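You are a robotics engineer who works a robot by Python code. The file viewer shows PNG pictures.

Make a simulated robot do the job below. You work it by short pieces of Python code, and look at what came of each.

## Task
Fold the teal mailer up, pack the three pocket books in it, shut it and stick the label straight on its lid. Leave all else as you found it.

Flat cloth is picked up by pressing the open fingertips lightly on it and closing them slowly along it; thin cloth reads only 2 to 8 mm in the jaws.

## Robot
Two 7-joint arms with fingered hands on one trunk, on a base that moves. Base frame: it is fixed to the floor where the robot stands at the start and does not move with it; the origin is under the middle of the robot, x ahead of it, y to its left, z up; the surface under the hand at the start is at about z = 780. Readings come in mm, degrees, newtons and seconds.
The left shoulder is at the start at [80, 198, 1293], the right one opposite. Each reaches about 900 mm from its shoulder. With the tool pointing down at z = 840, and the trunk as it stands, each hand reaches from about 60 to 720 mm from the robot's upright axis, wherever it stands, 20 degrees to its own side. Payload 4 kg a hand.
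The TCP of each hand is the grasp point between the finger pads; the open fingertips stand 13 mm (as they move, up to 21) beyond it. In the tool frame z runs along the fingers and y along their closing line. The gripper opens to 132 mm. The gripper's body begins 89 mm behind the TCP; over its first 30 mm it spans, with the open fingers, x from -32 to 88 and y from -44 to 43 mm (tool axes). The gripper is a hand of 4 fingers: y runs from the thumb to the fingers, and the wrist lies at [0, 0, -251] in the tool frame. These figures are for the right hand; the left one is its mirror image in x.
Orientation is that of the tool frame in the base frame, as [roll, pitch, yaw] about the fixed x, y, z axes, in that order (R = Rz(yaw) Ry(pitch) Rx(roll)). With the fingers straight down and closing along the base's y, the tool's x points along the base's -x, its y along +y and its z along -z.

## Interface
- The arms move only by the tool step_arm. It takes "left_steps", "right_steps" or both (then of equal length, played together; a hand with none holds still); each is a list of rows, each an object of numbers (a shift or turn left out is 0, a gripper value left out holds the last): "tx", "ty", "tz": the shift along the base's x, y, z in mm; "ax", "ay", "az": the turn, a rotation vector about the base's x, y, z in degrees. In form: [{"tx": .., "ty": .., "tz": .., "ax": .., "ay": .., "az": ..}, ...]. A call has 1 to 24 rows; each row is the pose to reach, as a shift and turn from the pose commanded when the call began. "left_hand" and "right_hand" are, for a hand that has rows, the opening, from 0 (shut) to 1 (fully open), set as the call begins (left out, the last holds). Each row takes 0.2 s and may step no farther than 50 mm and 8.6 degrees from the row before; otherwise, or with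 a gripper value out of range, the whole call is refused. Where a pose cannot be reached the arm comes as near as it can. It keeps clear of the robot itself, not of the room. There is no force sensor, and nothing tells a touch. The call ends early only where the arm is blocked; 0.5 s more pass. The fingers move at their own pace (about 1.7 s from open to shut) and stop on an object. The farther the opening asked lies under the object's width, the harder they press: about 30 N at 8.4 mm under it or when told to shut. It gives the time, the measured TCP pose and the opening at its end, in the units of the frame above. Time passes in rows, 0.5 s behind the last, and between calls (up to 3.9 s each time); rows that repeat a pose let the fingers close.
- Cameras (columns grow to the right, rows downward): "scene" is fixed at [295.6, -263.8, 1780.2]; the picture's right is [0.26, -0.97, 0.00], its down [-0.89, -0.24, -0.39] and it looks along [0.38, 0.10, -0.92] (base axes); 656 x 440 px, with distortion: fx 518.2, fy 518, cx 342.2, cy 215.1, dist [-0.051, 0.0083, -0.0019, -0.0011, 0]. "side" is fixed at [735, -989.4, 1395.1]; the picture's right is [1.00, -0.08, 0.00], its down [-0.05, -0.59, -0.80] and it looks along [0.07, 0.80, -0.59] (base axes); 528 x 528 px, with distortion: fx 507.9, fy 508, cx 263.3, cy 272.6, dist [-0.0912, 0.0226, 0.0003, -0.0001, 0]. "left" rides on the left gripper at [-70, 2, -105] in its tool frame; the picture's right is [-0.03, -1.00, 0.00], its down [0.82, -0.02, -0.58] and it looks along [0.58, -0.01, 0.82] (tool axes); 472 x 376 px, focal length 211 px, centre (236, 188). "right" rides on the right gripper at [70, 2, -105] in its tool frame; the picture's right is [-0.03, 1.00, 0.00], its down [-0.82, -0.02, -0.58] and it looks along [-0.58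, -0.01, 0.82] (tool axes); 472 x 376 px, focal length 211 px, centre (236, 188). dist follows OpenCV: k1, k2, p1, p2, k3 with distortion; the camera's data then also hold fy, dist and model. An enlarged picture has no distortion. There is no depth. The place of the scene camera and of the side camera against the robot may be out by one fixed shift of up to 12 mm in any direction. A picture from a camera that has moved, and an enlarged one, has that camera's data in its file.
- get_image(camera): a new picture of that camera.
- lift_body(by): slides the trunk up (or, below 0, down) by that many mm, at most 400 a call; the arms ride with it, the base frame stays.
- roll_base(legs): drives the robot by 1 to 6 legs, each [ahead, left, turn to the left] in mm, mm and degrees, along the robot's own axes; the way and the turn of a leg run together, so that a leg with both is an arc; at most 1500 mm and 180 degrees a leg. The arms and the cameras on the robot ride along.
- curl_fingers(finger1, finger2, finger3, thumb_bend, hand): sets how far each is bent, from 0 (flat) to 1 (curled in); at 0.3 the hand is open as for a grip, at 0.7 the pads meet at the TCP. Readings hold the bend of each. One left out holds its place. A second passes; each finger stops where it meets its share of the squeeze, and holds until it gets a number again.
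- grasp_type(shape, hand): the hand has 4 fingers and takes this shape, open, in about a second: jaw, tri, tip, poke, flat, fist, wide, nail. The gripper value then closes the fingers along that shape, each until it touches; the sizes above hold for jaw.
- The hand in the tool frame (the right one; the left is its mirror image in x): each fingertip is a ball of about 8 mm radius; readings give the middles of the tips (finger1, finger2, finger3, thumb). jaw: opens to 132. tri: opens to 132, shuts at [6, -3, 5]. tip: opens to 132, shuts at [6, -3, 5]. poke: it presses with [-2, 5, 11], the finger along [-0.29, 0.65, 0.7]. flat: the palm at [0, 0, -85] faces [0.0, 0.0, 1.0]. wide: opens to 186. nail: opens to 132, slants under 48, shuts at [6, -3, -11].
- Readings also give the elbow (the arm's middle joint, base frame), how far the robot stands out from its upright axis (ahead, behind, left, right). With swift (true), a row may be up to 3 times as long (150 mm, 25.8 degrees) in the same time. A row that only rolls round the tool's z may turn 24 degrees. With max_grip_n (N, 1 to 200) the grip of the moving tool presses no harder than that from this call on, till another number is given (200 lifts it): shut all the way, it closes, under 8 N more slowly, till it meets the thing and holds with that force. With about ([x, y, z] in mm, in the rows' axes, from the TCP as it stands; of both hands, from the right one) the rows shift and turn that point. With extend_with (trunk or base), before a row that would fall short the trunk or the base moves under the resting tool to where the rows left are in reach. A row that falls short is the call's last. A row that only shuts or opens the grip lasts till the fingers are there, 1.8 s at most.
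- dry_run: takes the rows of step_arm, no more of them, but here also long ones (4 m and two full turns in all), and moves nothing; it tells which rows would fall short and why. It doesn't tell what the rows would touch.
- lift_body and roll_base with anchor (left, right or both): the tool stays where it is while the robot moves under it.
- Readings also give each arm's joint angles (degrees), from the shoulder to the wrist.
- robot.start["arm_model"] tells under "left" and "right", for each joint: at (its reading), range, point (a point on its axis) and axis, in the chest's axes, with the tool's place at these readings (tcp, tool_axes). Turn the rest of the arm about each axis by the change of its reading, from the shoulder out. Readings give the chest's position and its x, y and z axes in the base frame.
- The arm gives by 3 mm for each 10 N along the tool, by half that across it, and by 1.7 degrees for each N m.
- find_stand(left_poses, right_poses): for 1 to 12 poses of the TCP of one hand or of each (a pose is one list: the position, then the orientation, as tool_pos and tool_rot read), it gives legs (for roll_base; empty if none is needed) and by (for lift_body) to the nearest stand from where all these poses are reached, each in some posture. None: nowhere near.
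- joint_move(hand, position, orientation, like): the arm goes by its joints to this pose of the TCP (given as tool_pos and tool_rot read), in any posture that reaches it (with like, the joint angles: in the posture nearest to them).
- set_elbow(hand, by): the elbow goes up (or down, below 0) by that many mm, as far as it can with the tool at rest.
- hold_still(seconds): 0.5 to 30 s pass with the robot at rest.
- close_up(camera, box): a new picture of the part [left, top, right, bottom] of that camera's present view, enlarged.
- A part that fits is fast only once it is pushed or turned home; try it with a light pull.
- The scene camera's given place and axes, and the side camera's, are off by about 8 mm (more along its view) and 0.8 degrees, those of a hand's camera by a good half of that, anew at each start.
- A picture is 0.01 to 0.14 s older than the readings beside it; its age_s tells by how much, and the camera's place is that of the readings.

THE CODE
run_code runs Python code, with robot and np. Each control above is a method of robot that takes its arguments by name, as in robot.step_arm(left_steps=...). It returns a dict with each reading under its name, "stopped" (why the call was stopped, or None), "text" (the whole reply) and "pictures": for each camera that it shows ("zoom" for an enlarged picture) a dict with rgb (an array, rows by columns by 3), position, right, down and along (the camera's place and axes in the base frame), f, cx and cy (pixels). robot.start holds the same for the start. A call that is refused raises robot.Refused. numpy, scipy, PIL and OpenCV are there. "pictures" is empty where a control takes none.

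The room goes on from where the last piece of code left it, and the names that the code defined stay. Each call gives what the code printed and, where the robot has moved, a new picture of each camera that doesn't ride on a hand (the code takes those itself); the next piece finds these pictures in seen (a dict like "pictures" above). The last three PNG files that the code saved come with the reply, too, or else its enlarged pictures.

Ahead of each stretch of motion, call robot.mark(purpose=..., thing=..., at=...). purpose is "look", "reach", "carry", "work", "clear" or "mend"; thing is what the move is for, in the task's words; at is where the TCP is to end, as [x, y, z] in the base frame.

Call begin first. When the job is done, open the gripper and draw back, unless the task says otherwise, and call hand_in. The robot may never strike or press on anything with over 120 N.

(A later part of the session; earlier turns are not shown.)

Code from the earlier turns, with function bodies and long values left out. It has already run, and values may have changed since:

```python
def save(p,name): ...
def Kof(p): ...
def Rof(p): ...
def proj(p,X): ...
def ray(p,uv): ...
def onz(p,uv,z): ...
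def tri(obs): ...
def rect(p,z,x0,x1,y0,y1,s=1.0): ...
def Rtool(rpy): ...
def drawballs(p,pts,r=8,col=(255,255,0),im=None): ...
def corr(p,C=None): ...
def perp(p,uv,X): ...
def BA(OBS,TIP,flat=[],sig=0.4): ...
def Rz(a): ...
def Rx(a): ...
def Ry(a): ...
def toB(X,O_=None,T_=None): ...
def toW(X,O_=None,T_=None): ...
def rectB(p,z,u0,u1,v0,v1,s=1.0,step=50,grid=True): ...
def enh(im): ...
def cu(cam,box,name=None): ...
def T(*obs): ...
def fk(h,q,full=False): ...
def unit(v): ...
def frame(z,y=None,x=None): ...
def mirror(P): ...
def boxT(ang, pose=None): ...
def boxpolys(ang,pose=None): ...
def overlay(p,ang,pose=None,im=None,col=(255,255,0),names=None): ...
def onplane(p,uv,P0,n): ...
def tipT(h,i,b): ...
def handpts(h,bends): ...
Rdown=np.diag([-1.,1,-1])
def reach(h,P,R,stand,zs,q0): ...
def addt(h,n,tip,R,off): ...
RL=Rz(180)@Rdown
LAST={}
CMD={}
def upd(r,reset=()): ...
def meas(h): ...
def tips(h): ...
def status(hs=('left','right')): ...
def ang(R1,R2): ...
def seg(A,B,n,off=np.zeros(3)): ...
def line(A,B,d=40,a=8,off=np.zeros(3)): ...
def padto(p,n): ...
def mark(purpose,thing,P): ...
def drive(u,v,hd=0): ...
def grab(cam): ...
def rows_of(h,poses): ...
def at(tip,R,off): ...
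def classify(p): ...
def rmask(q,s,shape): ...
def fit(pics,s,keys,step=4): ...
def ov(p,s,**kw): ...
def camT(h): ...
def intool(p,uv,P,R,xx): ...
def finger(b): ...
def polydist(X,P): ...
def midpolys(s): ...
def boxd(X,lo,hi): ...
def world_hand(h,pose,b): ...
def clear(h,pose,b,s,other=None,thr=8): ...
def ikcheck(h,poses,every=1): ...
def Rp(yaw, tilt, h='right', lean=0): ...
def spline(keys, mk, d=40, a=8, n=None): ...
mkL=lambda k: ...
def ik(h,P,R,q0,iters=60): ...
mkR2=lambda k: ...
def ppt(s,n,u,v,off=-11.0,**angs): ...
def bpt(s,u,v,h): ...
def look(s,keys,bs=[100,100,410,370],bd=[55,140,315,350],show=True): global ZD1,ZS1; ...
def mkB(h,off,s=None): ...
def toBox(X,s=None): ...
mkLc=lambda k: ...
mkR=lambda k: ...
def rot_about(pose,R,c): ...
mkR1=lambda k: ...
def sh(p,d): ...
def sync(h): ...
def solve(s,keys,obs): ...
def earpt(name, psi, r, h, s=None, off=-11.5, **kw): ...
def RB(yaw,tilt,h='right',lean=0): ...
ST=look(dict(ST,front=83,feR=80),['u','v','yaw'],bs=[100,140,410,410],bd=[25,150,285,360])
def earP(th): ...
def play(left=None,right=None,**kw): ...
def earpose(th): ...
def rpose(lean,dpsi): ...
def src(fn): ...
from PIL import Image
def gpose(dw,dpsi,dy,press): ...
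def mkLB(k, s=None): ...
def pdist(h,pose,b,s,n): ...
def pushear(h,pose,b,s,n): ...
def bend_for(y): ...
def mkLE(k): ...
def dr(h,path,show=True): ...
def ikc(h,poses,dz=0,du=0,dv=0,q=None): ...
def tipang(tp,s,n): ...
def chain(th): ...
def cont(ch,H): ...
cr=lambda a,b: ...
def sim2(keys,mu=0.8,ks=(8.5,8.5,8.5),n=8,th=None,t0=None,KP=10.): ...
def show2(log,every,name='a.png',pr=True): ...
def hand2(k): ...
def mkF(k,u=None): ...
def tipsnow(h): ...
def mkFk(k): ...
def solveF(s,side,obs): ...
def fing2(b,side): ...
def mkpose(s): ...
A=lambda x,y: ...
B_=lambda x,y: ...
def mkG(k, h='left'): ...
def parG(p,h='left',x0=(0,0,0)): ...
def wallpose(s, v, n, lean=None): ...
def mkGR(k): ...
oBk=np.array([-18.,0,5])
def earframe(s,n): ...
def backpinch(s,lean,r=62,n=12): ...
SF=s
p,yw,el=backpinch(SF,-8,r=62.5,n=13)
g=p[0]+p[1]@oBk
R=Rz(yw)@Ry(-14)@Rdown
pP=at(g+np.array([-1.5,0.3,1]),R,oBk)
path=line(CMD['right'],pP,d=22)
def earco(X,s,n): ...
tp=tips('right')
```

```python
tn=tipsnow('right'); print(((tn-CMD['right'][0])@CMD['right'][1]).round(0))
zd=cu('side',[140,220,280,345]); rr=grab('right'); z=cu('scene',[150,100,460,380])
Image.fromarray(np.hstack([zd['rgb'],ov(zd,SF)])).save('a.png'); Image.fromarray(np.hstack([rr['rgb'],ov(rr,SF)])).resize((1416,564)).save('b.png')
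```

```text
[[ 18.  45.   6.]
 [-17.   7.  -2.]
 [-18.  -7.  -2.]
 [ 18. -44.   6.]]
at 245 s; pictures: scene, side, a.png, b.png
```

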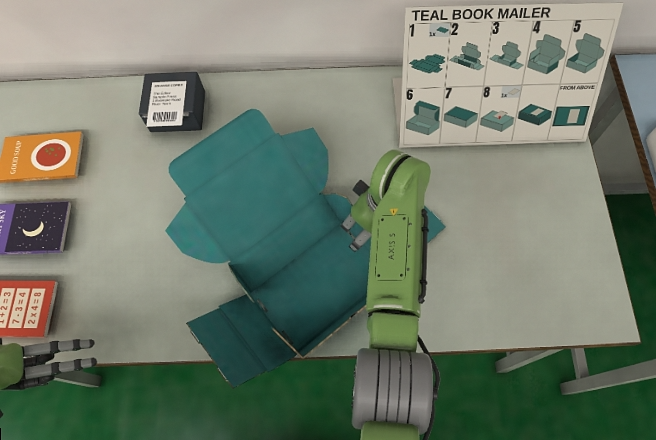

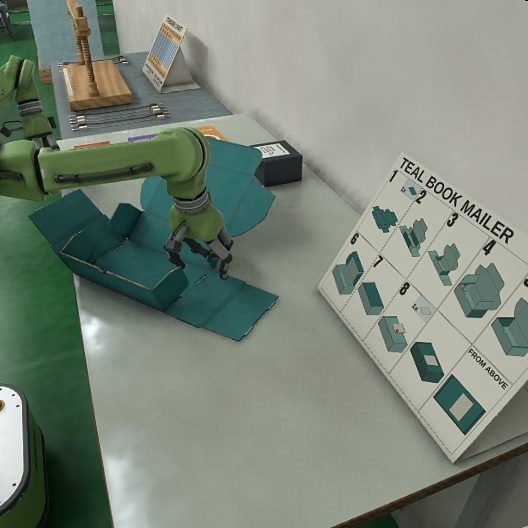

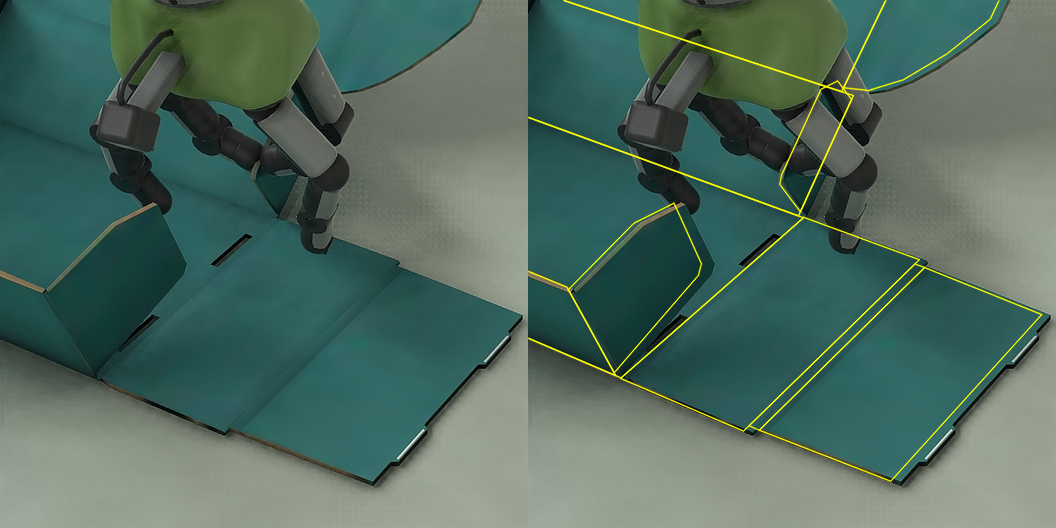

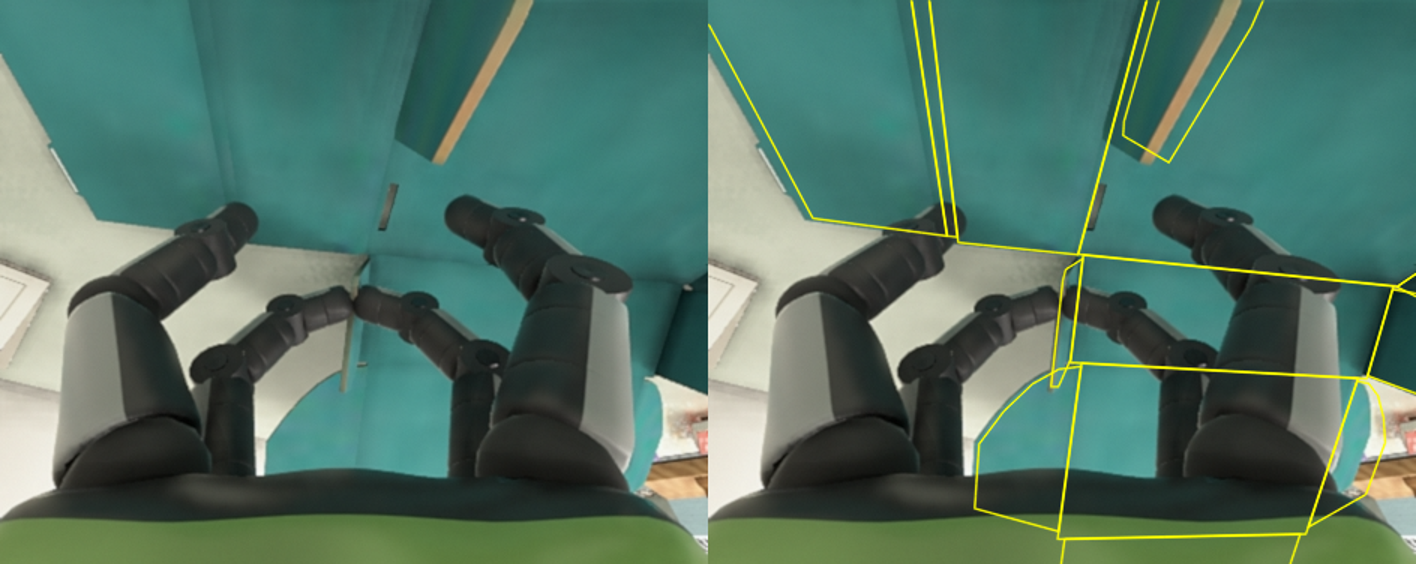

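```python
obs=[(zd,(522,315),'inR',71.2,-276.7,0),(zd,(374,483),'inR',-71.2,-276.7,0),(zd,(399,262),'outR',78.4,-197.4,0),(zd,(226,432),'outR',-78.4,-197.4,0),(zd,(100,377),'base',-78,-120,0),(zd,(45,292),'front',-152,-118.6,-1.5),(zd,(156,204),'feR',-134.3,-190.5,-1.5),(zd,(279,218),'base',78,-120,0),(zd,(252,176),'beR',82,-189,-1.5),(zd,(250,236),'base',57,-115.2,0),(zd,(215,265),'base',25,-115.2,0),
(rr,A(96,219),'inR',71.2,-276.7,0),(rr,A(368,255),'base',78,-120,0),(rr,A(344,389),'beR',134.3,-190.5,-1.5),(rr,A(439,163),'feR',-134.3,-190.5,-1.5),(rr,A(382,230),'base',57,-115.2,0),(rr,A(394,184),'base',25,-115.2,0)]
s=look(SF,['u','v','yaw','back','lid'],bs=[150,100,460,380],bd=[20,140,300,360],show=False)
s=solve(s,['u','v','yaw','front','beR','feR'],obs); SF=s; ST.update(s)
oBk=np.array([-18.,0,-1.5]); oFr=np.array([18.,0,-1.5])
P,R=meas('right'); print(earco(P+R@oBk,SF,'beR'))
g=ppt(SF,'beR',78+13,-118.6-62,-1.5); d=g-(P+R@oBk); print(d)
```

```text
{'u': -31.55, 'v': -126.67, 'yaw': 37.96, 'front': 72.7, 'beR': 73.2, 'feR': 85.8, 'back': 37.75, 'lid': -1.79, 'feL': 83.4, 'beL': 87.5, 'wL': -10, 'outL': 39.9, 'strL': 5, 'inL': -1.4, 'pitch': 0, 'roll': 0, 'dz': 0, 'outR': -0.1}
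{'u': -31.8, 'v': -127.4, 'yaw': 38.1, 'front': 72.5, 'beR': 78.5, 'feR': 86.6} res [ 0.2 -0.2 -0.6 -0.8 -0.1 -1.7 -0.7  0.6 -1.3  1.3  1.2 -0.3 -0.9  0.8  0.4 -0.5  0.1 -0.8  0.1 -1.4  0.   0.5  0.9  0.2 -1.5 -0.4 -0.4  0.8 -0.2 -0.6 -1.4
  0.1 -0.8 -0.5]
[69.3 13.3 -0.7]
[ 1.84  4.21 -5.76]
at 245 s; pictures: 479_zoom.png, 480_zoom.png
```

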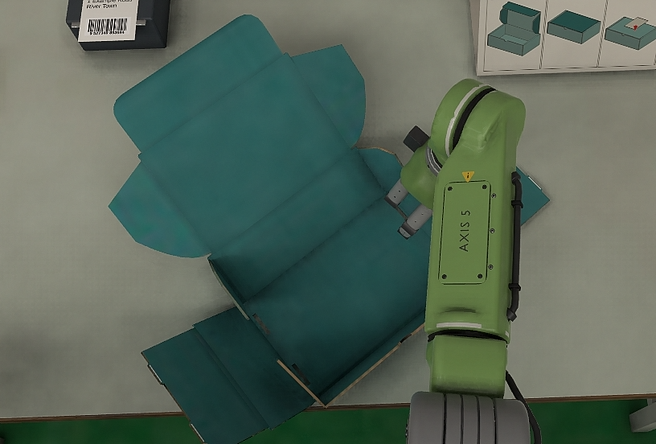

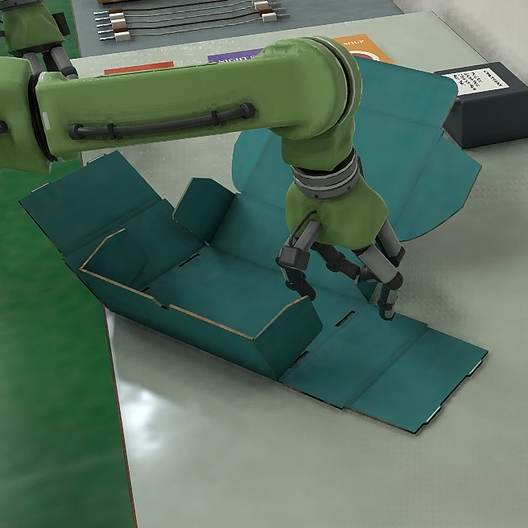

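```python
z1=cu('right',[190,160,290,270]); z2=cu('side',[185,240,235,290])
Image.fromarray(enh(z1['rgb']) if False else np.clip(z1['rgb']*1.8,0,255).astype(np.uint8)).resize((944,752)).save('a.png'); Image.fromarray(np.clip(z2['rgb']*1.6,0,255).astype(np.uint8)).save('b.png')
```

```text
at 245 s; pictures: a.png, b.png
```

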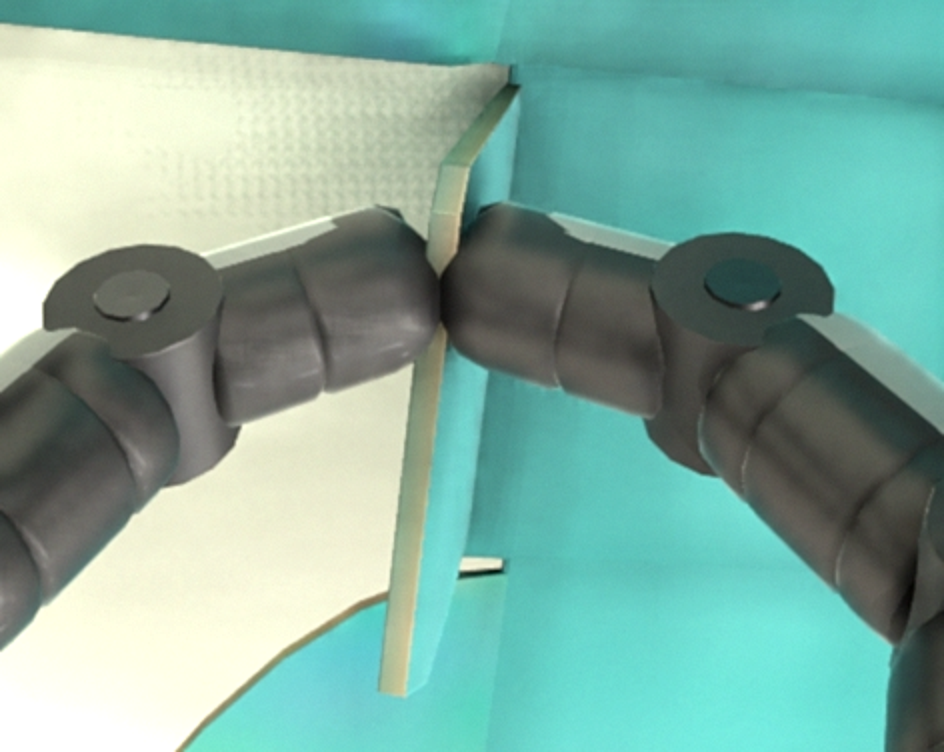

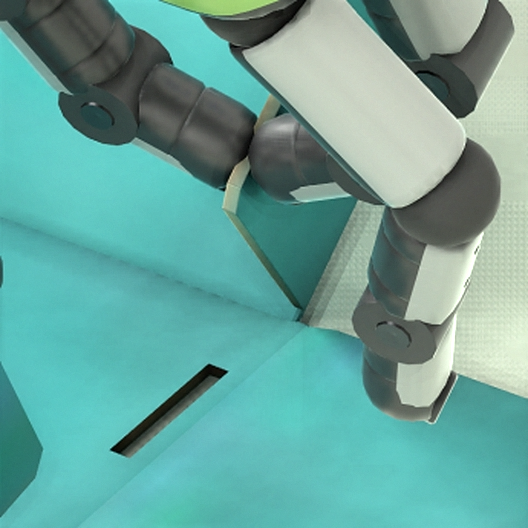

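```python
g=ppt(SF,'beR',78+13.5,-118.6-61,-1.5,beR=76); d=g-(P+R@oBk); print(d)
pP2=sh(CMD['right'],d)
dr('right',[pP2])
mark('mend','teal mailer: pinch the back-right ear deeper',pP2[0])
upd(robot.curl_fingers(hand='right',finger2=0.6,finger3=0.6))
play(right=seg(CMD['right'],pP2,2))
upd(robot.curl_fingers(hand='right',finger2=0.85,finger3=0.85)); status(); print(LAST['right_fingertips'])
z1=cu('right',[190,160,290,270]); z2=cu('side',[185,240,235,290])
Image.fromarray(np.clip(z1['rgb']*1.8,0,255).astype(np.uint8)).resize((944,752)).save('a.png'); Image.fromarray(np.clip(z2['rgb']*1.6,0,255).astype(np.uint8)).save('b.png')
```

```text
[ 4.41  3.2  -6.74]
1 every row is in reach
left P [-189.2  360.6  827.8] err [ 0.8  0.6 -2.2] roterr [ 0.1  0.2 -0.2] gap 70.9 bend [0.0, 0.1, 0.88, 0.93] 
  q [34.3, -9.6, 56.0, 63.2, 134.8, 154.6, 11.6] 
  tips [[-183.8, 264.7, 877.6], [-151.4, 280.7, 865.5], [-170.1, 357.0, 853.9], [-204.2, 345.6, 860.8]]
right P [  80.8 -214.2  832.1] err [ 0.5 -1.7  0. ] roterr [ 0.3  0.8 -0.5] gap 73.9 bend [0.48, 0.72, 0.72, 0.48] 
  q [6.9, 49.7, 19.1, 20.5, 161.6, 98.5, 4.0] 
  tips [[36.9, -195.9, 822.5], [87.1, -196.8, 837.0], [97.2, -206.5, 837.1], [101.8, -255.8, 822.2]]
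t 248.1 chest [-633.5   10.  1252.6]
[[17.7, 44.7, 6.2], [-17.8, 7.0, -0.6], [-17.5, -7.0, -1.0], [18.6, -43.6, 5.0]]
at 248 s; pictures: scene, side, a.png, b.png
```

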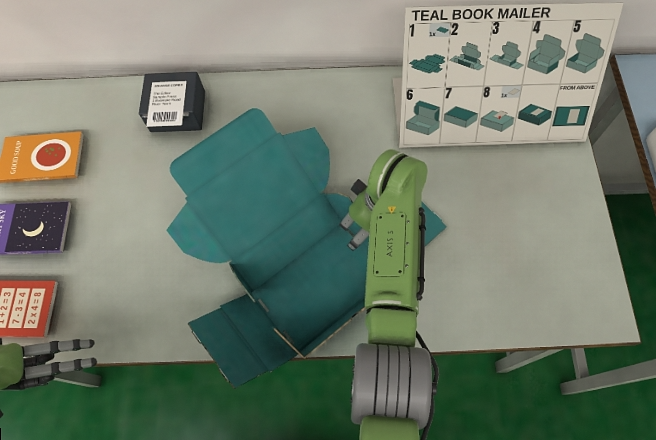

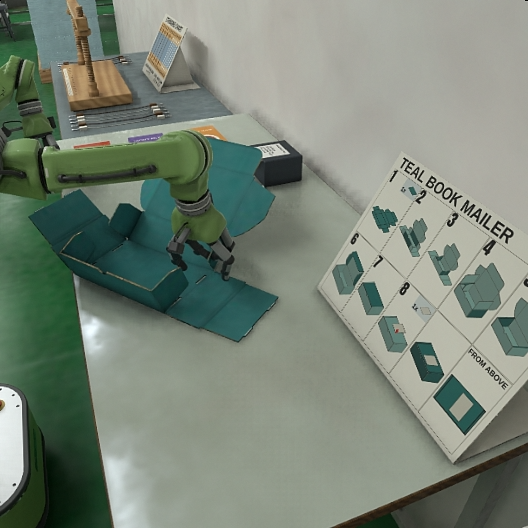

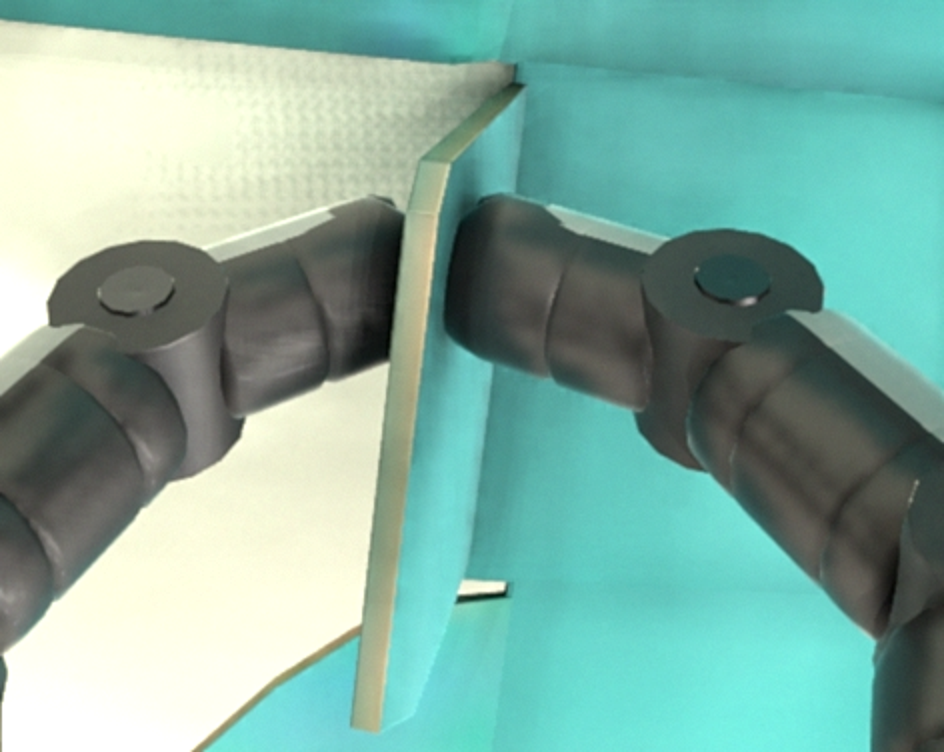

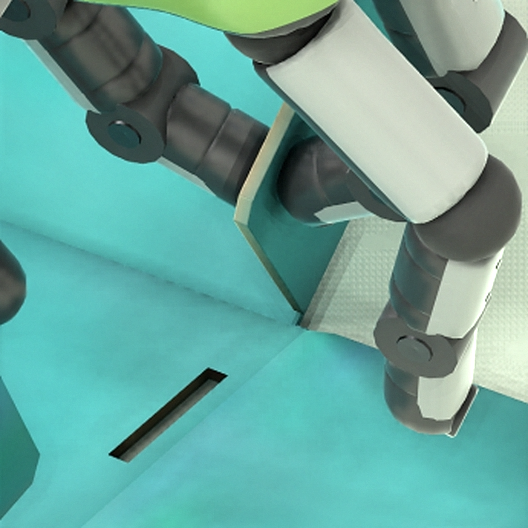

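```python
s=solve(SF,['u','v','beR'],[(z2,(236,219),'beR',80.5,-186,0),(z2,(299,321),'base',78,-118.6,0),(z2,(216,373),'base',57,-115.2,0),(z2,(121,457),'base',25,-115.2,0),(z1,(435,163),'beR',80.5,-186,-1.5),(z1,(368,728),'beR',134.3,-190.5,-1.5),(z1,(516,68),'base',78,-118.6,0)])
SF=s; ST.update(s); P,R=meas('right'); gB=tips('right')[[1,2]].mean(0); oBk=(gB-P)@R; print(earco(gB,SF,'beR'),toBox(gB),oBk)
def dragsim(keys,kt,rho=130,c=(66,0)):
    K=np.vstack([np.linspace(a,b,40)[1:] for a,b in zip(np.array(keys,float),np.array(keys[1:],float))]); gb=toBox(gB)[:2]; th=ST['yaw']; prev=np.array(keys[0],float); off=prev[2]-th
    for k in K:
        r=Rz(th)[:2,:2]@(gb-c); dp=k[:2]-prev[:2]; tau=np.clip(kt*(k[2]-off-th)/500,-0.12,0.12)*1000/rho   # in units of the friction force
        best=None
        for w in np.linspace(-0.05,0.05,401):
            vc=dp-w*np.array([-r[1],r[0]]); cost=np.hypot(np.linalg.norm(vc),rho*w)-tau*rho*w
            if best is None or cost<best[0]: best=(cost,w)
        th+=np.degrees(best[1]); prev=k
    return th,prev[:2]-Rz(th)[:2,:2]@gb
for keys in([(*gB[:2],48.5),(45,-190,32),(15,-145,14)],[(*gB[:2],48.5),(35,-185,28),(15,-140,10)]):
    print([ (round(dragsim(keys,kt)[0],1),dragsim(keys,kt)[1].round(0)) for kt in(0,1.5,4)])
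```

```text
{'u': -31.1, 'v': -104.6, 'beR': 89.2} res [-102.7  -97.   -31.   -67.8  -23.6  -71.5  -25.9  -71.4  -68.8  -16.1  -33.2 -327.5 -210.7    8.8]
[ 68.2   0.8 -31.4] [  37.12 -152.42   54.06] [-17.65  -0.    -0.8 ]
[(np.float64(26.5), array([-86., -25.])), (np.float64(22.2), array([-77., -18.])), (np.float64(16.7), array([-64., -10.]))]
[(np.float64(26.8), array([-87., -21.])), (np.float64(21.6), array([-76., -12.])), (np.float64(14.9), array([-60.,  -2.]))]
at 248 s; pictures: none, as the robot has not moved
```

```python
SF=dict(SF,u=-31.8,v=-127.4,beR=76)
s=solve(SF,['u','v','beR','back'],[(z2,(236,219),'beR',80.5,-186,-1.5),(z2,(299,321),'base',78,-118.6,0),(z2,(216,373),'base',57,-115.2,0),(z2,(121,457),'base',25,-115.2,0),(z1,B_(435,163),'beR',80.5,-186,-1.5),(z1,B_(368,728),'beR',134.3,-190.5,-1.5),(z1,B_(516,68),'base',78,-118.6,0)])
SF=s; ST.update(s); print(earco(gB,SF,'beR'),toBox(gB),oBk,gB)
Image.fromarray(ov(z2,SF)).save('a.png')
for keys in([(*gB[:2],48.5),(45,-190,32),(15,-145,14)],[(*gB[:2],48.5),(35,-200,24),(20,-150,8)],[(*gB[:2],48.5),(40,-205,20),(25,-150,5)]):
    print([ (round(float(dragsim(keys,kt)[0]),1),dragsim(keys,kt)[1].round(0)) for kt in(0,1.5,4)])
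```

```text
{'u': -32.6, 'v': -128.5, 'beR': 76.7, 'back': 37.3} res [ 0.7 -1.9 -3.4 -0.6  3.  -2.6 -0.5  0.5  0.3 -0.7  0.2 -2.7 -2.4 -2.2]
[60.2 12.9 -0.6] [  53.05 -134.54   54.06] [-17.65  -0.    -0.8 ] [  92.16 -201.64  837.06]
[(28.2, array([-95., -51.])), (22.9, array([-86., -42.])), (16.4, array([-74., -31.]))]
[(28.2, array([-90., -57.])), (21.0, array([-78., -43.])), (11.9, array([-60., -29.]))]
[(29.3, array([-87., -59.])), (20.0, array([-71., -42.])), (8.5, array([-47., -25.]))]
at 248 s; pictures: a.png
```

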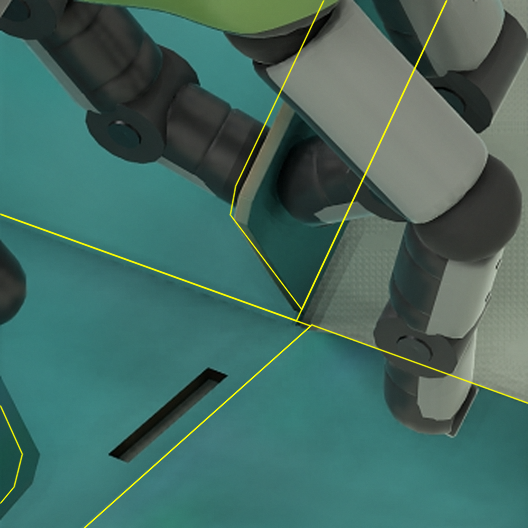

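```python
gC_=CMD['right'][0]+CMD['right'][1]@oBk
def mkP(k): return at(k[:3],Rz(k[3])@Rx(k[4])@Ry(k[5])@Rdown,oBk)
kk=parG(CMD['right'],'right'); keys=[(*gC_,*kk[3:]),(48,-200,gC_[2]-1,26,0,-11),(30,-150,gC_[2]-1,7,0,-6)]
path=spline(keys,mkP,d=16,a=4.5); print(len(path))
mark('mend','teal mailer: slide it back in front of the robot',path[-1][0])
play(right=path); status()
z=cu('scene',[100,100,430,400]); zd=cu('side',[20,140,300,360])
Image.fromarray(z['rgb']).resize((984,666)).save('a.png'); Image.fromarray(zd['rgb']).resize((1056,1056)).save('b.png')
```

```text
10
left P [-189.2  361.1  827.6] err [ 0.8  1.1 -2.4] roterr [ 0.   0.3 -0.2] gap 70.9 bend [0.0, 0.1, 0.88, 0.93] 
  q [34.3, -9.5, 55.9, 63.1, 134.9, 154.6, 11.7] 
  tips [[-183.7, 265.3, 877.6], [-151.3, 281.3, 865.4], [-170.0, 357.6, 853.7], [-204.1, 346.2, 860.7]]
right P [  12.4 -149.9  833. ] err [-0.3  2.3 -0.5] roterr [ 0.4  0.  -0.4] gap 73.9 bend [0.48, 0.72, 0.73, 0.48] 
  q [-3.3, 24.2, 40.0, 37.1, 141.4, 117.2, 47.4] 
  tips [[-9.6, -107.4, 825.3], [29.1, -140.9, 835.5], [29.8, -153.6, 836.4], [-0.5, -195.2, 825.8]]
t 250.5 chest [-634.3   10.2 1253.9]
at 251 s; pictures: scene, side, a.png, b.png
```

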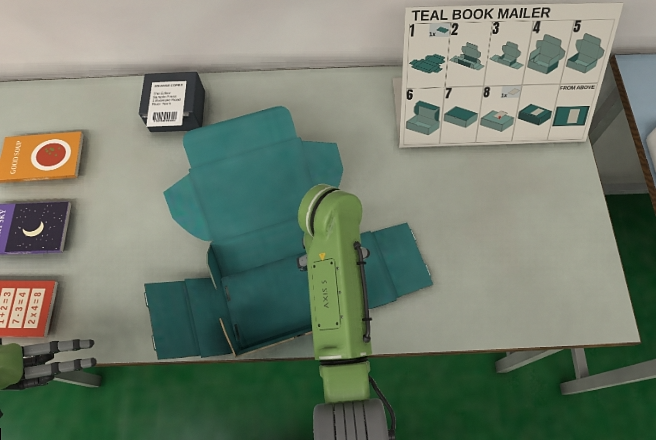

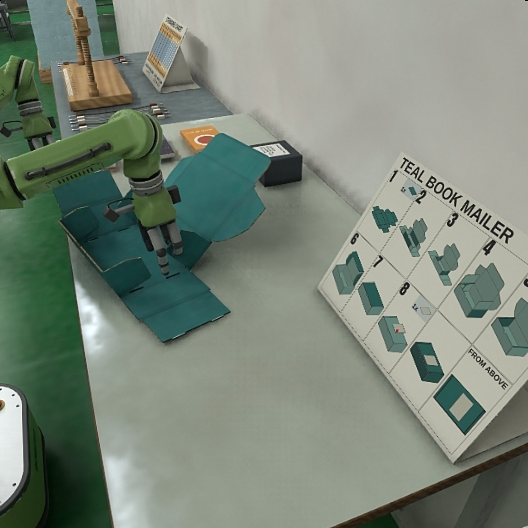

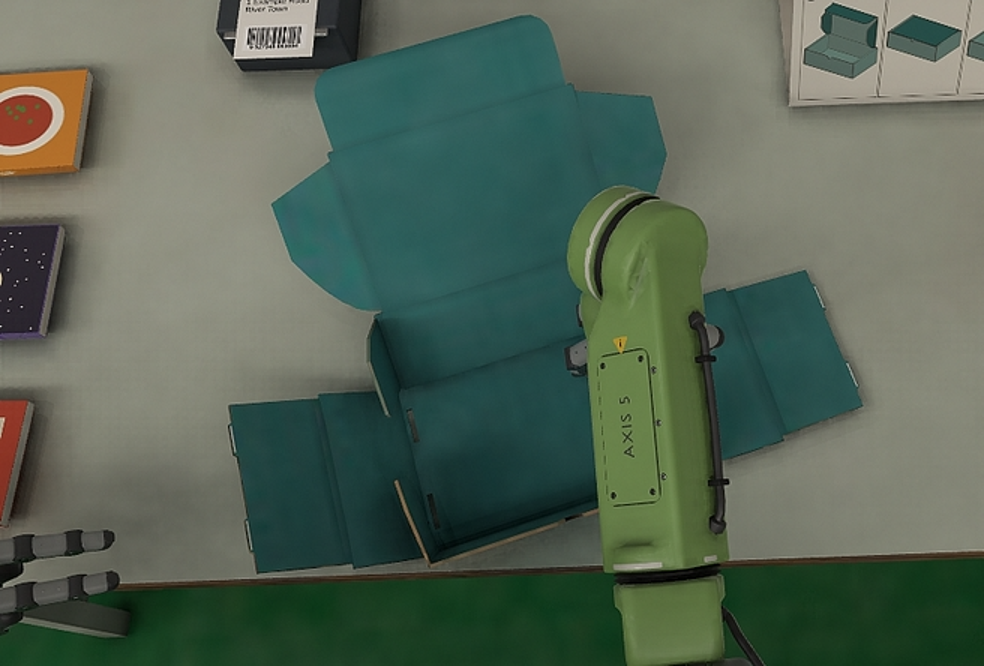

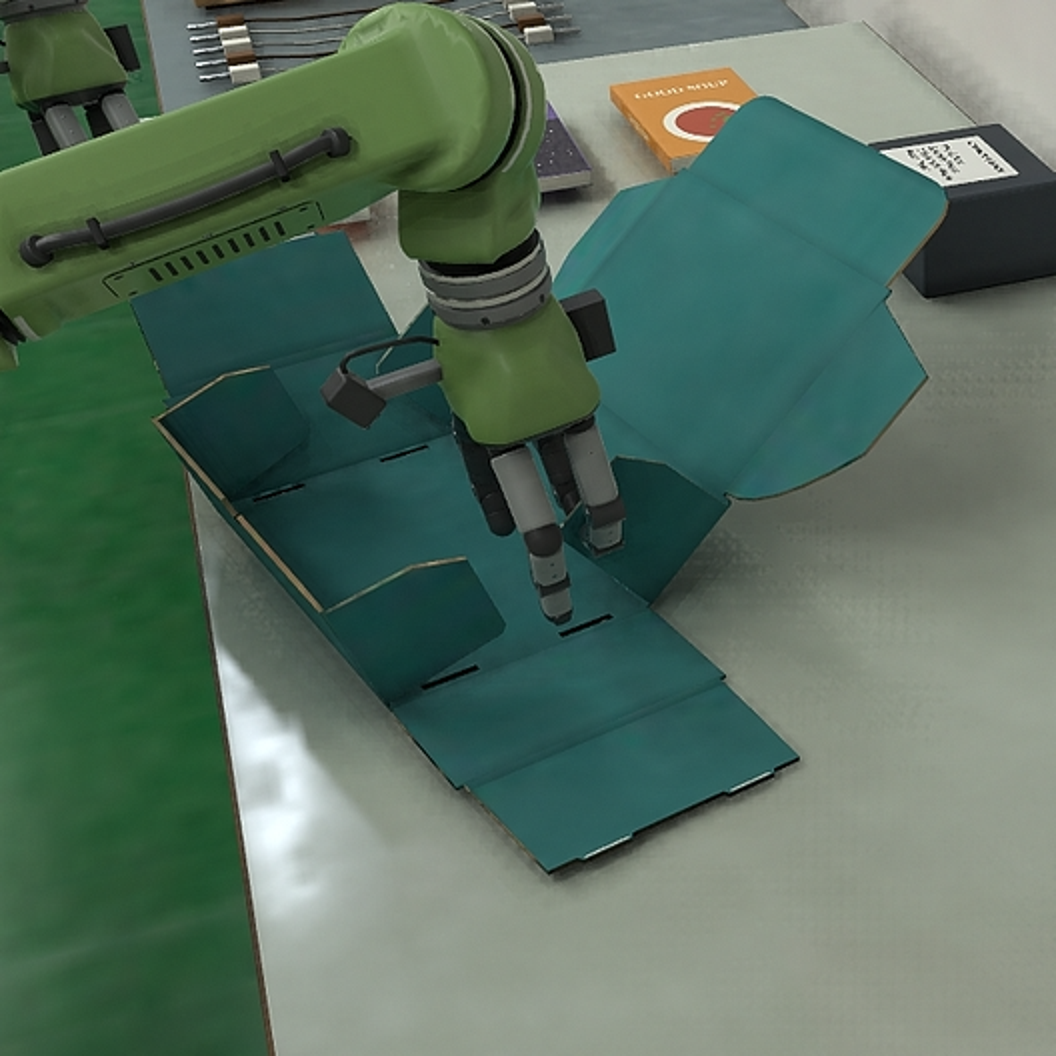

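```python
obs=[(zd,B_(799,759),'inR',71.2,-276.7,0),(zd,B_(551,871),'inR',-71.2,-276.7,0),(zd,B_(725,677),'outR',78.4,-197.4,0),(zd,B_(457,787),'outR',-78.4,-197.4,0),(zd,B_(392,708),'base',-78,-120,0),(zd,B_(326,611),'front',-152,-118.6,-1.5),(zd,B_(466,559),'feR',-134.3,-190.5,-1.5),(zd,B_(650,606),'base',78,-120,0),(zd,B_(892,291),'lid',303.5,-110.7,0),(zd,B_(347,232),'inL',71.2,276.7,0),(zd,B_(156,419),'front',-152,118.6,-1.5),(zd,B_(269,368),'feL',-134.3,190.5,-1.5),(zd,B_(728,502),'back',152.5,-118.6,-3),(zd,B_(618,457),'beR',134.3,-190.5,-1.5),(zd,B_(564,537),'beR',80.5,-186,-1.5),
(z,A(862,405),'inR',-71.2,-276.7,0),(z,A(806,271),'inR',71.2,-276.7,0),(z,A(573,85),'lid',303.5,-110.7,0),(z,A(329,152),'lid',303.5,110.7,0),(z,A(376,315),'back',152.5,118.6,0),(z,A(399,391),'base',78,120,0),(z,A(230,405),'inL',71.2,276.7,0),(z,A(258,572),'inL',-71.2,276.7,0),(z,A(319,395),'outL',78.4,197.4,0),(z,A(431,563),'front',-152,118.6,-1.5),(z,A(396,482),'feL',-134.3,190.5,-1.5)]
s=solve(dict(SF,u=-55,v=-40,yaw=14,beR=88,strL=0),['u','v','yaw','back','lid','front','outL','inL','beR','feR','feL','pitch'],obs); ST.update(s); ST['pitch']=0
gB=tips('right')[[1,2]].mean(0); print(earco(gB,s,'beR'),toBox(gB))
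```

```text
{'u': -51.3, 'v': -64.8, 'yaw': 16.3, 'back': 40.9, 'lid': -2.1, 'front': 72.9, 'outL': 36.7, 'inL': 5.0, 'beR': 105.6, 'feR': 88.1, 'feL': 82.0, 'pitch': 2.1} res [ 0.7 -0.8 -0.9  0.6  0.7 -0.8  0.1  0.6 -1.2  0.4 -0.8  0.2  0.7 -0.6  0.1  1.   0.2 -0.2 -2.2 -0.9 -1.3 -0.9  0.8 -0.2  2.8  1.2 -0.4 -0.1 -1.1  1.6  1.4
  0.1  0.3 -1.   0.1 -1.9 -0.4  0.  -0.6  0.2  0.4 -0.8 -0.3 -0.2  0.1  0.3 -0.7 -0.2 -0.7  1.1 -1.1 -1.3]
[58.6 14.7  2.6] [  54.37 -101.8    52.98]
at 251 s; pictures: none, as the robot has not moved
```

```python
rB,nB=59.5,14
def gpt(back,psi,s=None): return ppt(ST if s is None else s,'beR',78+nB,-118.6-rB,-1.5,back=back,beR=psi)
bias=(CMD['right'][0]-meas('right')[0])*[1,1,0]; print(bias)
gC_=CMD['right'][0]+CMD['right'][1]@oBk; e0=gC_-gpt(41,105.6); print(e0)
pathUp=[]
for x in np.linspace(0,1,9)[1:]:
    pathUp.append(at(gpt(41+41.5*x,105.6+2.4*x)+e0*(1-x)+bias*x,Rz(7+9*x)@Ry(-6+8*x)@Rdown,oBk))
bR=[.48,.72,.72,.48]; SU=dict(ST,back=82.5,beR=108)
print(toBox(pathUp[-1][0]+pathUp[-1][1]@oBk),clear('right',pathUp[-1],bR,SU,thr=15))
o2=np.array([18,94.3,-6.2])
def pokepose(front,gap=0,v=-25,n=54): return at(ppt(ST,'front',-78-n,v,-10.5-gap,front=front),Rz(ST['yaw']+18)@Ry(-20)@Rx(-10)@RL,o2)
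bL=[0,.1,.88,.88]
for fr,gap in((73,25),(73,0),(87,0)):
    p=pokepose(fr,gap); print(p[0].round(0),clear('left',p,bL,dict(SU,front=fr),other=(pathUp[-1],bR),thr=20))
kL=parG(CMD['left']); kP=parG(pokepose(73,14)); print(np.round(kL,1),np.round(kP,1))
keysL=[kL,(-245,250,828,20,16,-10),(-250,100,822,28,12,-18),(-225,0,818,33,11,-20),kP]
pathL=spline(keysL,mkG,d=42)
for p in pathL: print(p[0].round(0),clear('left',p,bL,SU,thr=25))
ikcheck('left',pathL+[pokepose(87)]); dr('left',pathL+[pokepose(87)]); dr('right',pathUp)
```

```text
[ 0.3  -2.26  0.  ]
[3.43 0.43 0.4 ]
[  22.92 -103.9    21.33] [('table', 'tip0', 11.8), ('base', 'tip0', 8.8), ('beR', 'tip1', -7.0), ('outR', 'tip3', 8.8)]
[-226.  -54.  797.] []
[-203.  -47.  804.] [('front', 'tip1', -0.2)]
[-191.  -44.  809.] [('front', 'tip1', -0.0)]
[-190.  360.  830.   14.   20.   -0.] [-216.1  -51.1  800.2   30.8    9.4  -20.3]
[-213.  328.  830.] []
[-233.  294.  829.] []
[-244.  256.  828.] []
[-247.  217.  827.] [('inL', 'tip1', 7.3)]
[-249.  178.  825.] [('inL', 'tip1', 14.6)]
[-250.  138.  824.] []
[-250.   99.  822.] [('front', 'tip1', 5.5), ('feL', 'tip1', 6.0)]
[-243.   60.  821.] [('front', 'tip1', 2.5), ('feL', 'f1_2', 20.4)]
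[-231.   23.  819.] [('front', 'tip1', -1.1)]
[-222.  -15.  815.] [('front', 'tip1', 2.0)]
[-216.  -51.  800.] [('front', 'tip1', 13.7)]
  0 [ 32. -27.  69.  67. 145. 142.  26.] 0.0 0.0 elbow [-503.  241. 1003.]
  1 [ 29. -32.  58.  88. 145. 141.  33.] 0.0 0.0 elbow [-541.  216.  977.]
  2 [ 22. -30.  41. 108. 144. 140.  43.] 0.0 0.0 elbow [-571.  201.  951.]
  3 [ 12. -28.  29. 120. 143. 134.  57.] 0.0 0.0 elbow [-594.  200.  938.]
  4 [ -1. -30.  27. 123. 141. 126.  74.] 0.0 0.0 elbow [-611.  208.  939.]
  5 [-14. -31.  28. 122. 137. 122.  89.] 0.0 0.0 elbow [-613.  221.  940.]
  6 [-25. -30.  30. 119. 130. 122. 101.] 0.0 0.0 elbow [-599.  228.  940.]
  7 [-34. -27.  33. 112. 124. 124. 109.] 0.0 0.0 elbow [-575.  220.  941.]
  8 [-40. -24.  39. 102. 121. 123. 117.] 0.0 0.0 elbow [-549.  202.  947.]
  9 [-44. -20.  42.  93. 120. 123. 121.] 0.0 0.0 elbow [-527.  180.  953.]
  10 [-48. -10.  34.  89. 119. 123. 123.] 0.0 0.0 elbow [-509.  156.  949.]
  11 [-44.  -9.  36.  86. 121. 122. 120.] 0.0 0.0 elbow [-497.  150.  955.]
12 every row is in reach
8 every row is in reach
at 251 s; pictures: scene, side
```

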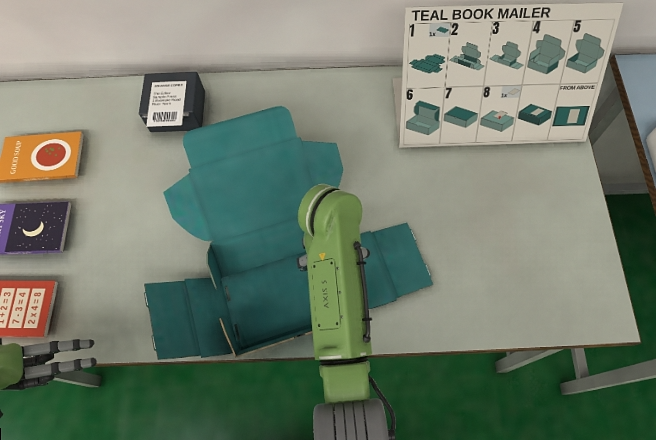

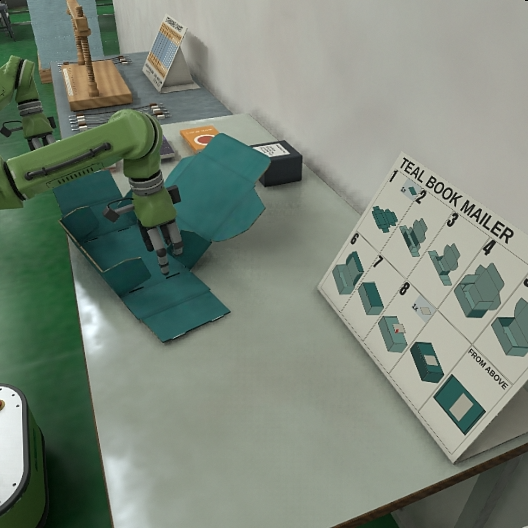

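```python
def pokepose(front,gap=0,v=-25,n=58,s=None):
    s=ST if s is None else s
    return at(ppt(s,'front',-78-n,v,-10.5-gap,front=front),Rz(s['yaw']+18)@Ry(-8)@Rx(-12)@RL,o2)
for fr,gap in((73,0),(87,0)):
    p=pokepose(fr,gap); print(p[0].round(0),clear('left',p,bL,dict(SU,front=fr),other=(pathUp[-1],bR),thr=20))
kP=parG(pokepose(73,18)); print(np.round(kP,1))
keysL=[kL,(-245,270,815,12,16,0),(-262,130,808,18,13,0),(-243,20,808,28,12,-3),kP]
pathL=spline(keysL,mkG,d=42)
for p in pathL: print(p[0].round(0),clear('left',p,bL,SU,thr=25))
ikcheck('left',pathL+[pokepose(87)]); dr('left',pathL+[pokepose(87)])
```

```text
[-208.  -51.  807.] [('front', 'f1_2', -0.4)]
[-195.  -47.  812.] [('front', 'tip1', -0.2)]
[-224.6  -56.   802.2   32.6   11.9   -8.2]
[-215.  330.  823.] []
[-236.  296.  818.] []
[-248.  258.  814.] []
[-255.  219.  811.] []
[-260.  179.  809.] []
[-262.  139.  808.] []
[-260.  100.  808.] [('front', 'f1_2', 24.2), ('feL', 'f1_2', 24.8)]
[-252.   60.  808.] [('front', 'f1_1', 17.7), ('feL', 'f1_1', 22.3)]
[-243.   21.  808.] [('front', 'f1_1', 16.3)]
[-235.  -18.  806.] [('front', 'f1_1', 16.8)]
[-225.  -56.  802.] [('front', 'f1_2', 17.5)]
  0 [ 32. -26.  74.  57. 143. 143.  21.] 0.0 0.0 elbow [-491.  247. 1017.]
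  1 [ 28. -34.  73.  67. 142. 142.  24.] 0.0 0.0 elbow [-519.  227. 1007.]
  2 [ 22. -38.  69.  77. 141. 142.  30.] 0.0 0.0 elbow [-542.  213.  997.]
  3 [ 14. -39.  63.  86. 141. 141.  39.] 0.0 0.0 elbow [-559.  207.  985.]
  4 [  6. -38.  57.  93. 140. 140.  50.] 0.0 0.0 elbow [-570.  206.  973.]
  5 [ -3. -35.  51.  98. 140. 139.  62.] 0.0 0.0 elbow [-573.  208.  965.]
  6 [-12. -32.  48.  99. 139. 137.  74.] 0.0 0.0 elbow [-567.  210.  959.]
  7 [-20. -28.  44.  99. 138. 134.  88.] 0.0 0.0 elbow [-553.  206.  954.]
  8 [-28. -23.  42.  97. 136. 132.  99.] 0.0 0.0 elbow [-536.  197.  952.]
  9 [-35. -17.  39.  94. 134. 129. 109.] 0.0 0.0 elbow [-518.  181.  950.]
  10 [-41.  -9.  32.  92. 130. 127. 118.] 0.0 0.0 elbow [-501.  160.  947.]
  11 [-37.  -7.  36.  87. 131. 127. 114.] 0.0 0.0 elbow [-484.  153.  956.]
12 every row is in reach
at 251 s; pictures: scene, side
```

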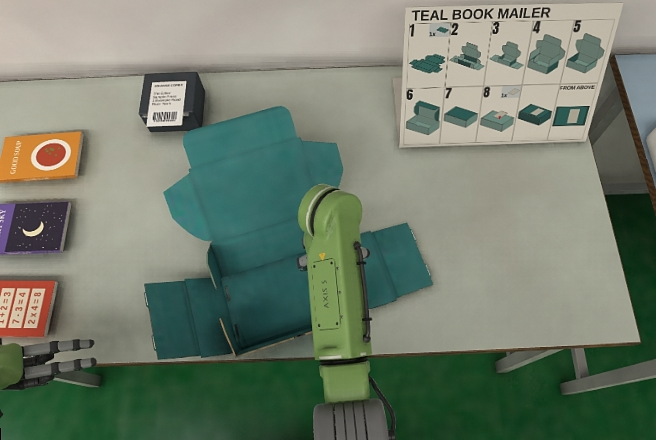

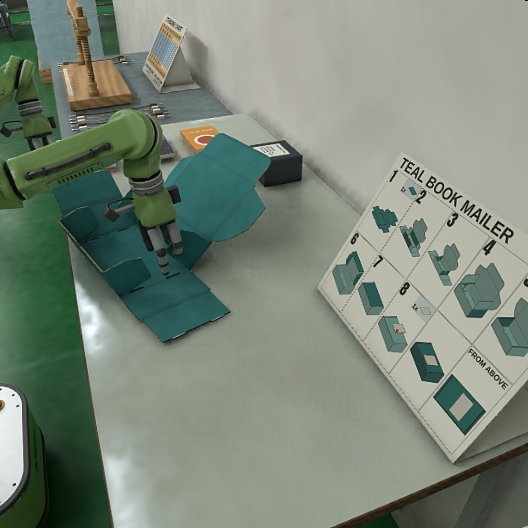

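```python
def pokepose(front,gap=0,v=-52,n=58,s=None):
    s=ST if s is None else s
    return at(ppt(s,'front',-78-n,v,-10.5-gap,front=front),Rz(s['yaw']+18)@Ry(-8)@Rx(-18)@RL,o2)
for fr,gap in((73,0),(87,0)):
    p=pokepose(fr,gap); print(p[0].round(0),clear('left',p,bL,dict(SU,front=fr),other=(pathUp[-1],bR),thr=20))
kP=parG(pokepose(73,22)); print(np.round(kP,1))
keysL=[kL,(-243,285,785,12,18,0),(-258,150,768,17,16,0),(-246,20,778,27,17,-3),kP]
pathL=spline(keysL,mkG,d=44)
print([clear('left',p,bL,SU,thr=14) for p in pathL]); ikcheck('left',pathL,2)
mark('work','teal mailer: raise the back wall by its ear',pathUp[-1][0])
play(left=pathL,right=pathUp); status()
z=cu('scene',[100,100,430,400]); zd=cu('side',[20,140,300,360]); rr=grab('right')
Image.fromarray(ov(z,SU)).resize((984,666)).save('a.png'); Image.fromarray(zd['rgb']).resize((1056,1056)).save('b.png'); Image.fromarray(np.hstack([rr['rgb'],ov(rr,SU)])).resize((1416,564)).save('c.png')
```

```text
[-198.  -79.  798.] [('front', 'tip1', -0.3)]
[-185.  -75.  803.] [('front', 'tip1', -0.1)]
[-217.8  -84.9  791.8   31.7   17.8   -8.4]
[[], [], [], [], [], [], [], [], [], [], []]
  0 [ 33. -24.  69.  59. 144. 141.  21.] 0.0 0.0 elbow [-491.  249. 1007.]
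  2 [ 23. -30.  53.  84. 144. 140.  31.] 0.0 0.0 elbow [-543.  213.  968.]
  4 [  6. -22.  25. 108. 144. 138.  52.] 0.0 0.0 elbow [-572.  206.  932.]
  6 [-12. -13.   9. 119. 146. 131.  81.] 0.0 0.0 elbow [-571.  211.  920.]
  8 [-30.  -6.   6. 117. 143. 123. 107.] 0.0 0.0 elbow [-543.  200.  918.]
  10 [-43.   5.   3. 108. 136. 120. 124.] 0.0 0.0 elbow [-502.  157.  925.]
left P [-215.5  -85.3  790. ] err [ 2.3 -0.4 -1.8] roterr [ 0.5 -0.2 -0.2] gap 70.9 bend [0.0, 0.1, 0.88, 0.93] 
  q [-42.7, -8.9, 30.2, 91.3, 138.6, 114.3, 126.8] 
  tips [[-181.8, -178.6, 833.1], [-156.0, -151.2, 826.8], [-199.2, -85.1, 818.1], [-228.2, -107.2, 819.7]]
right P [ -17.8 -164.1  808. ] err [-0.7 -1.1  3.9] roterr [ 0.7 -0.  -0.3] gap 73.9 bend [0.48, 0.72, 0.73, 0.48] 
  q [-2.6, 24.9, 42.3, 27.7, 139.7, 119.3, 36.5] 
  tips [[-47.1, -125.8, 802.9], [-2.5, -152.5, 808.1], [0.3, -164.9, 809.1], [-24.1, -211.1, 803.1]]
t 253.8 chest [-633.4    8.5 1253. ]
at 254 s; pictures: scene, side, a.png, b.png, c.png
```

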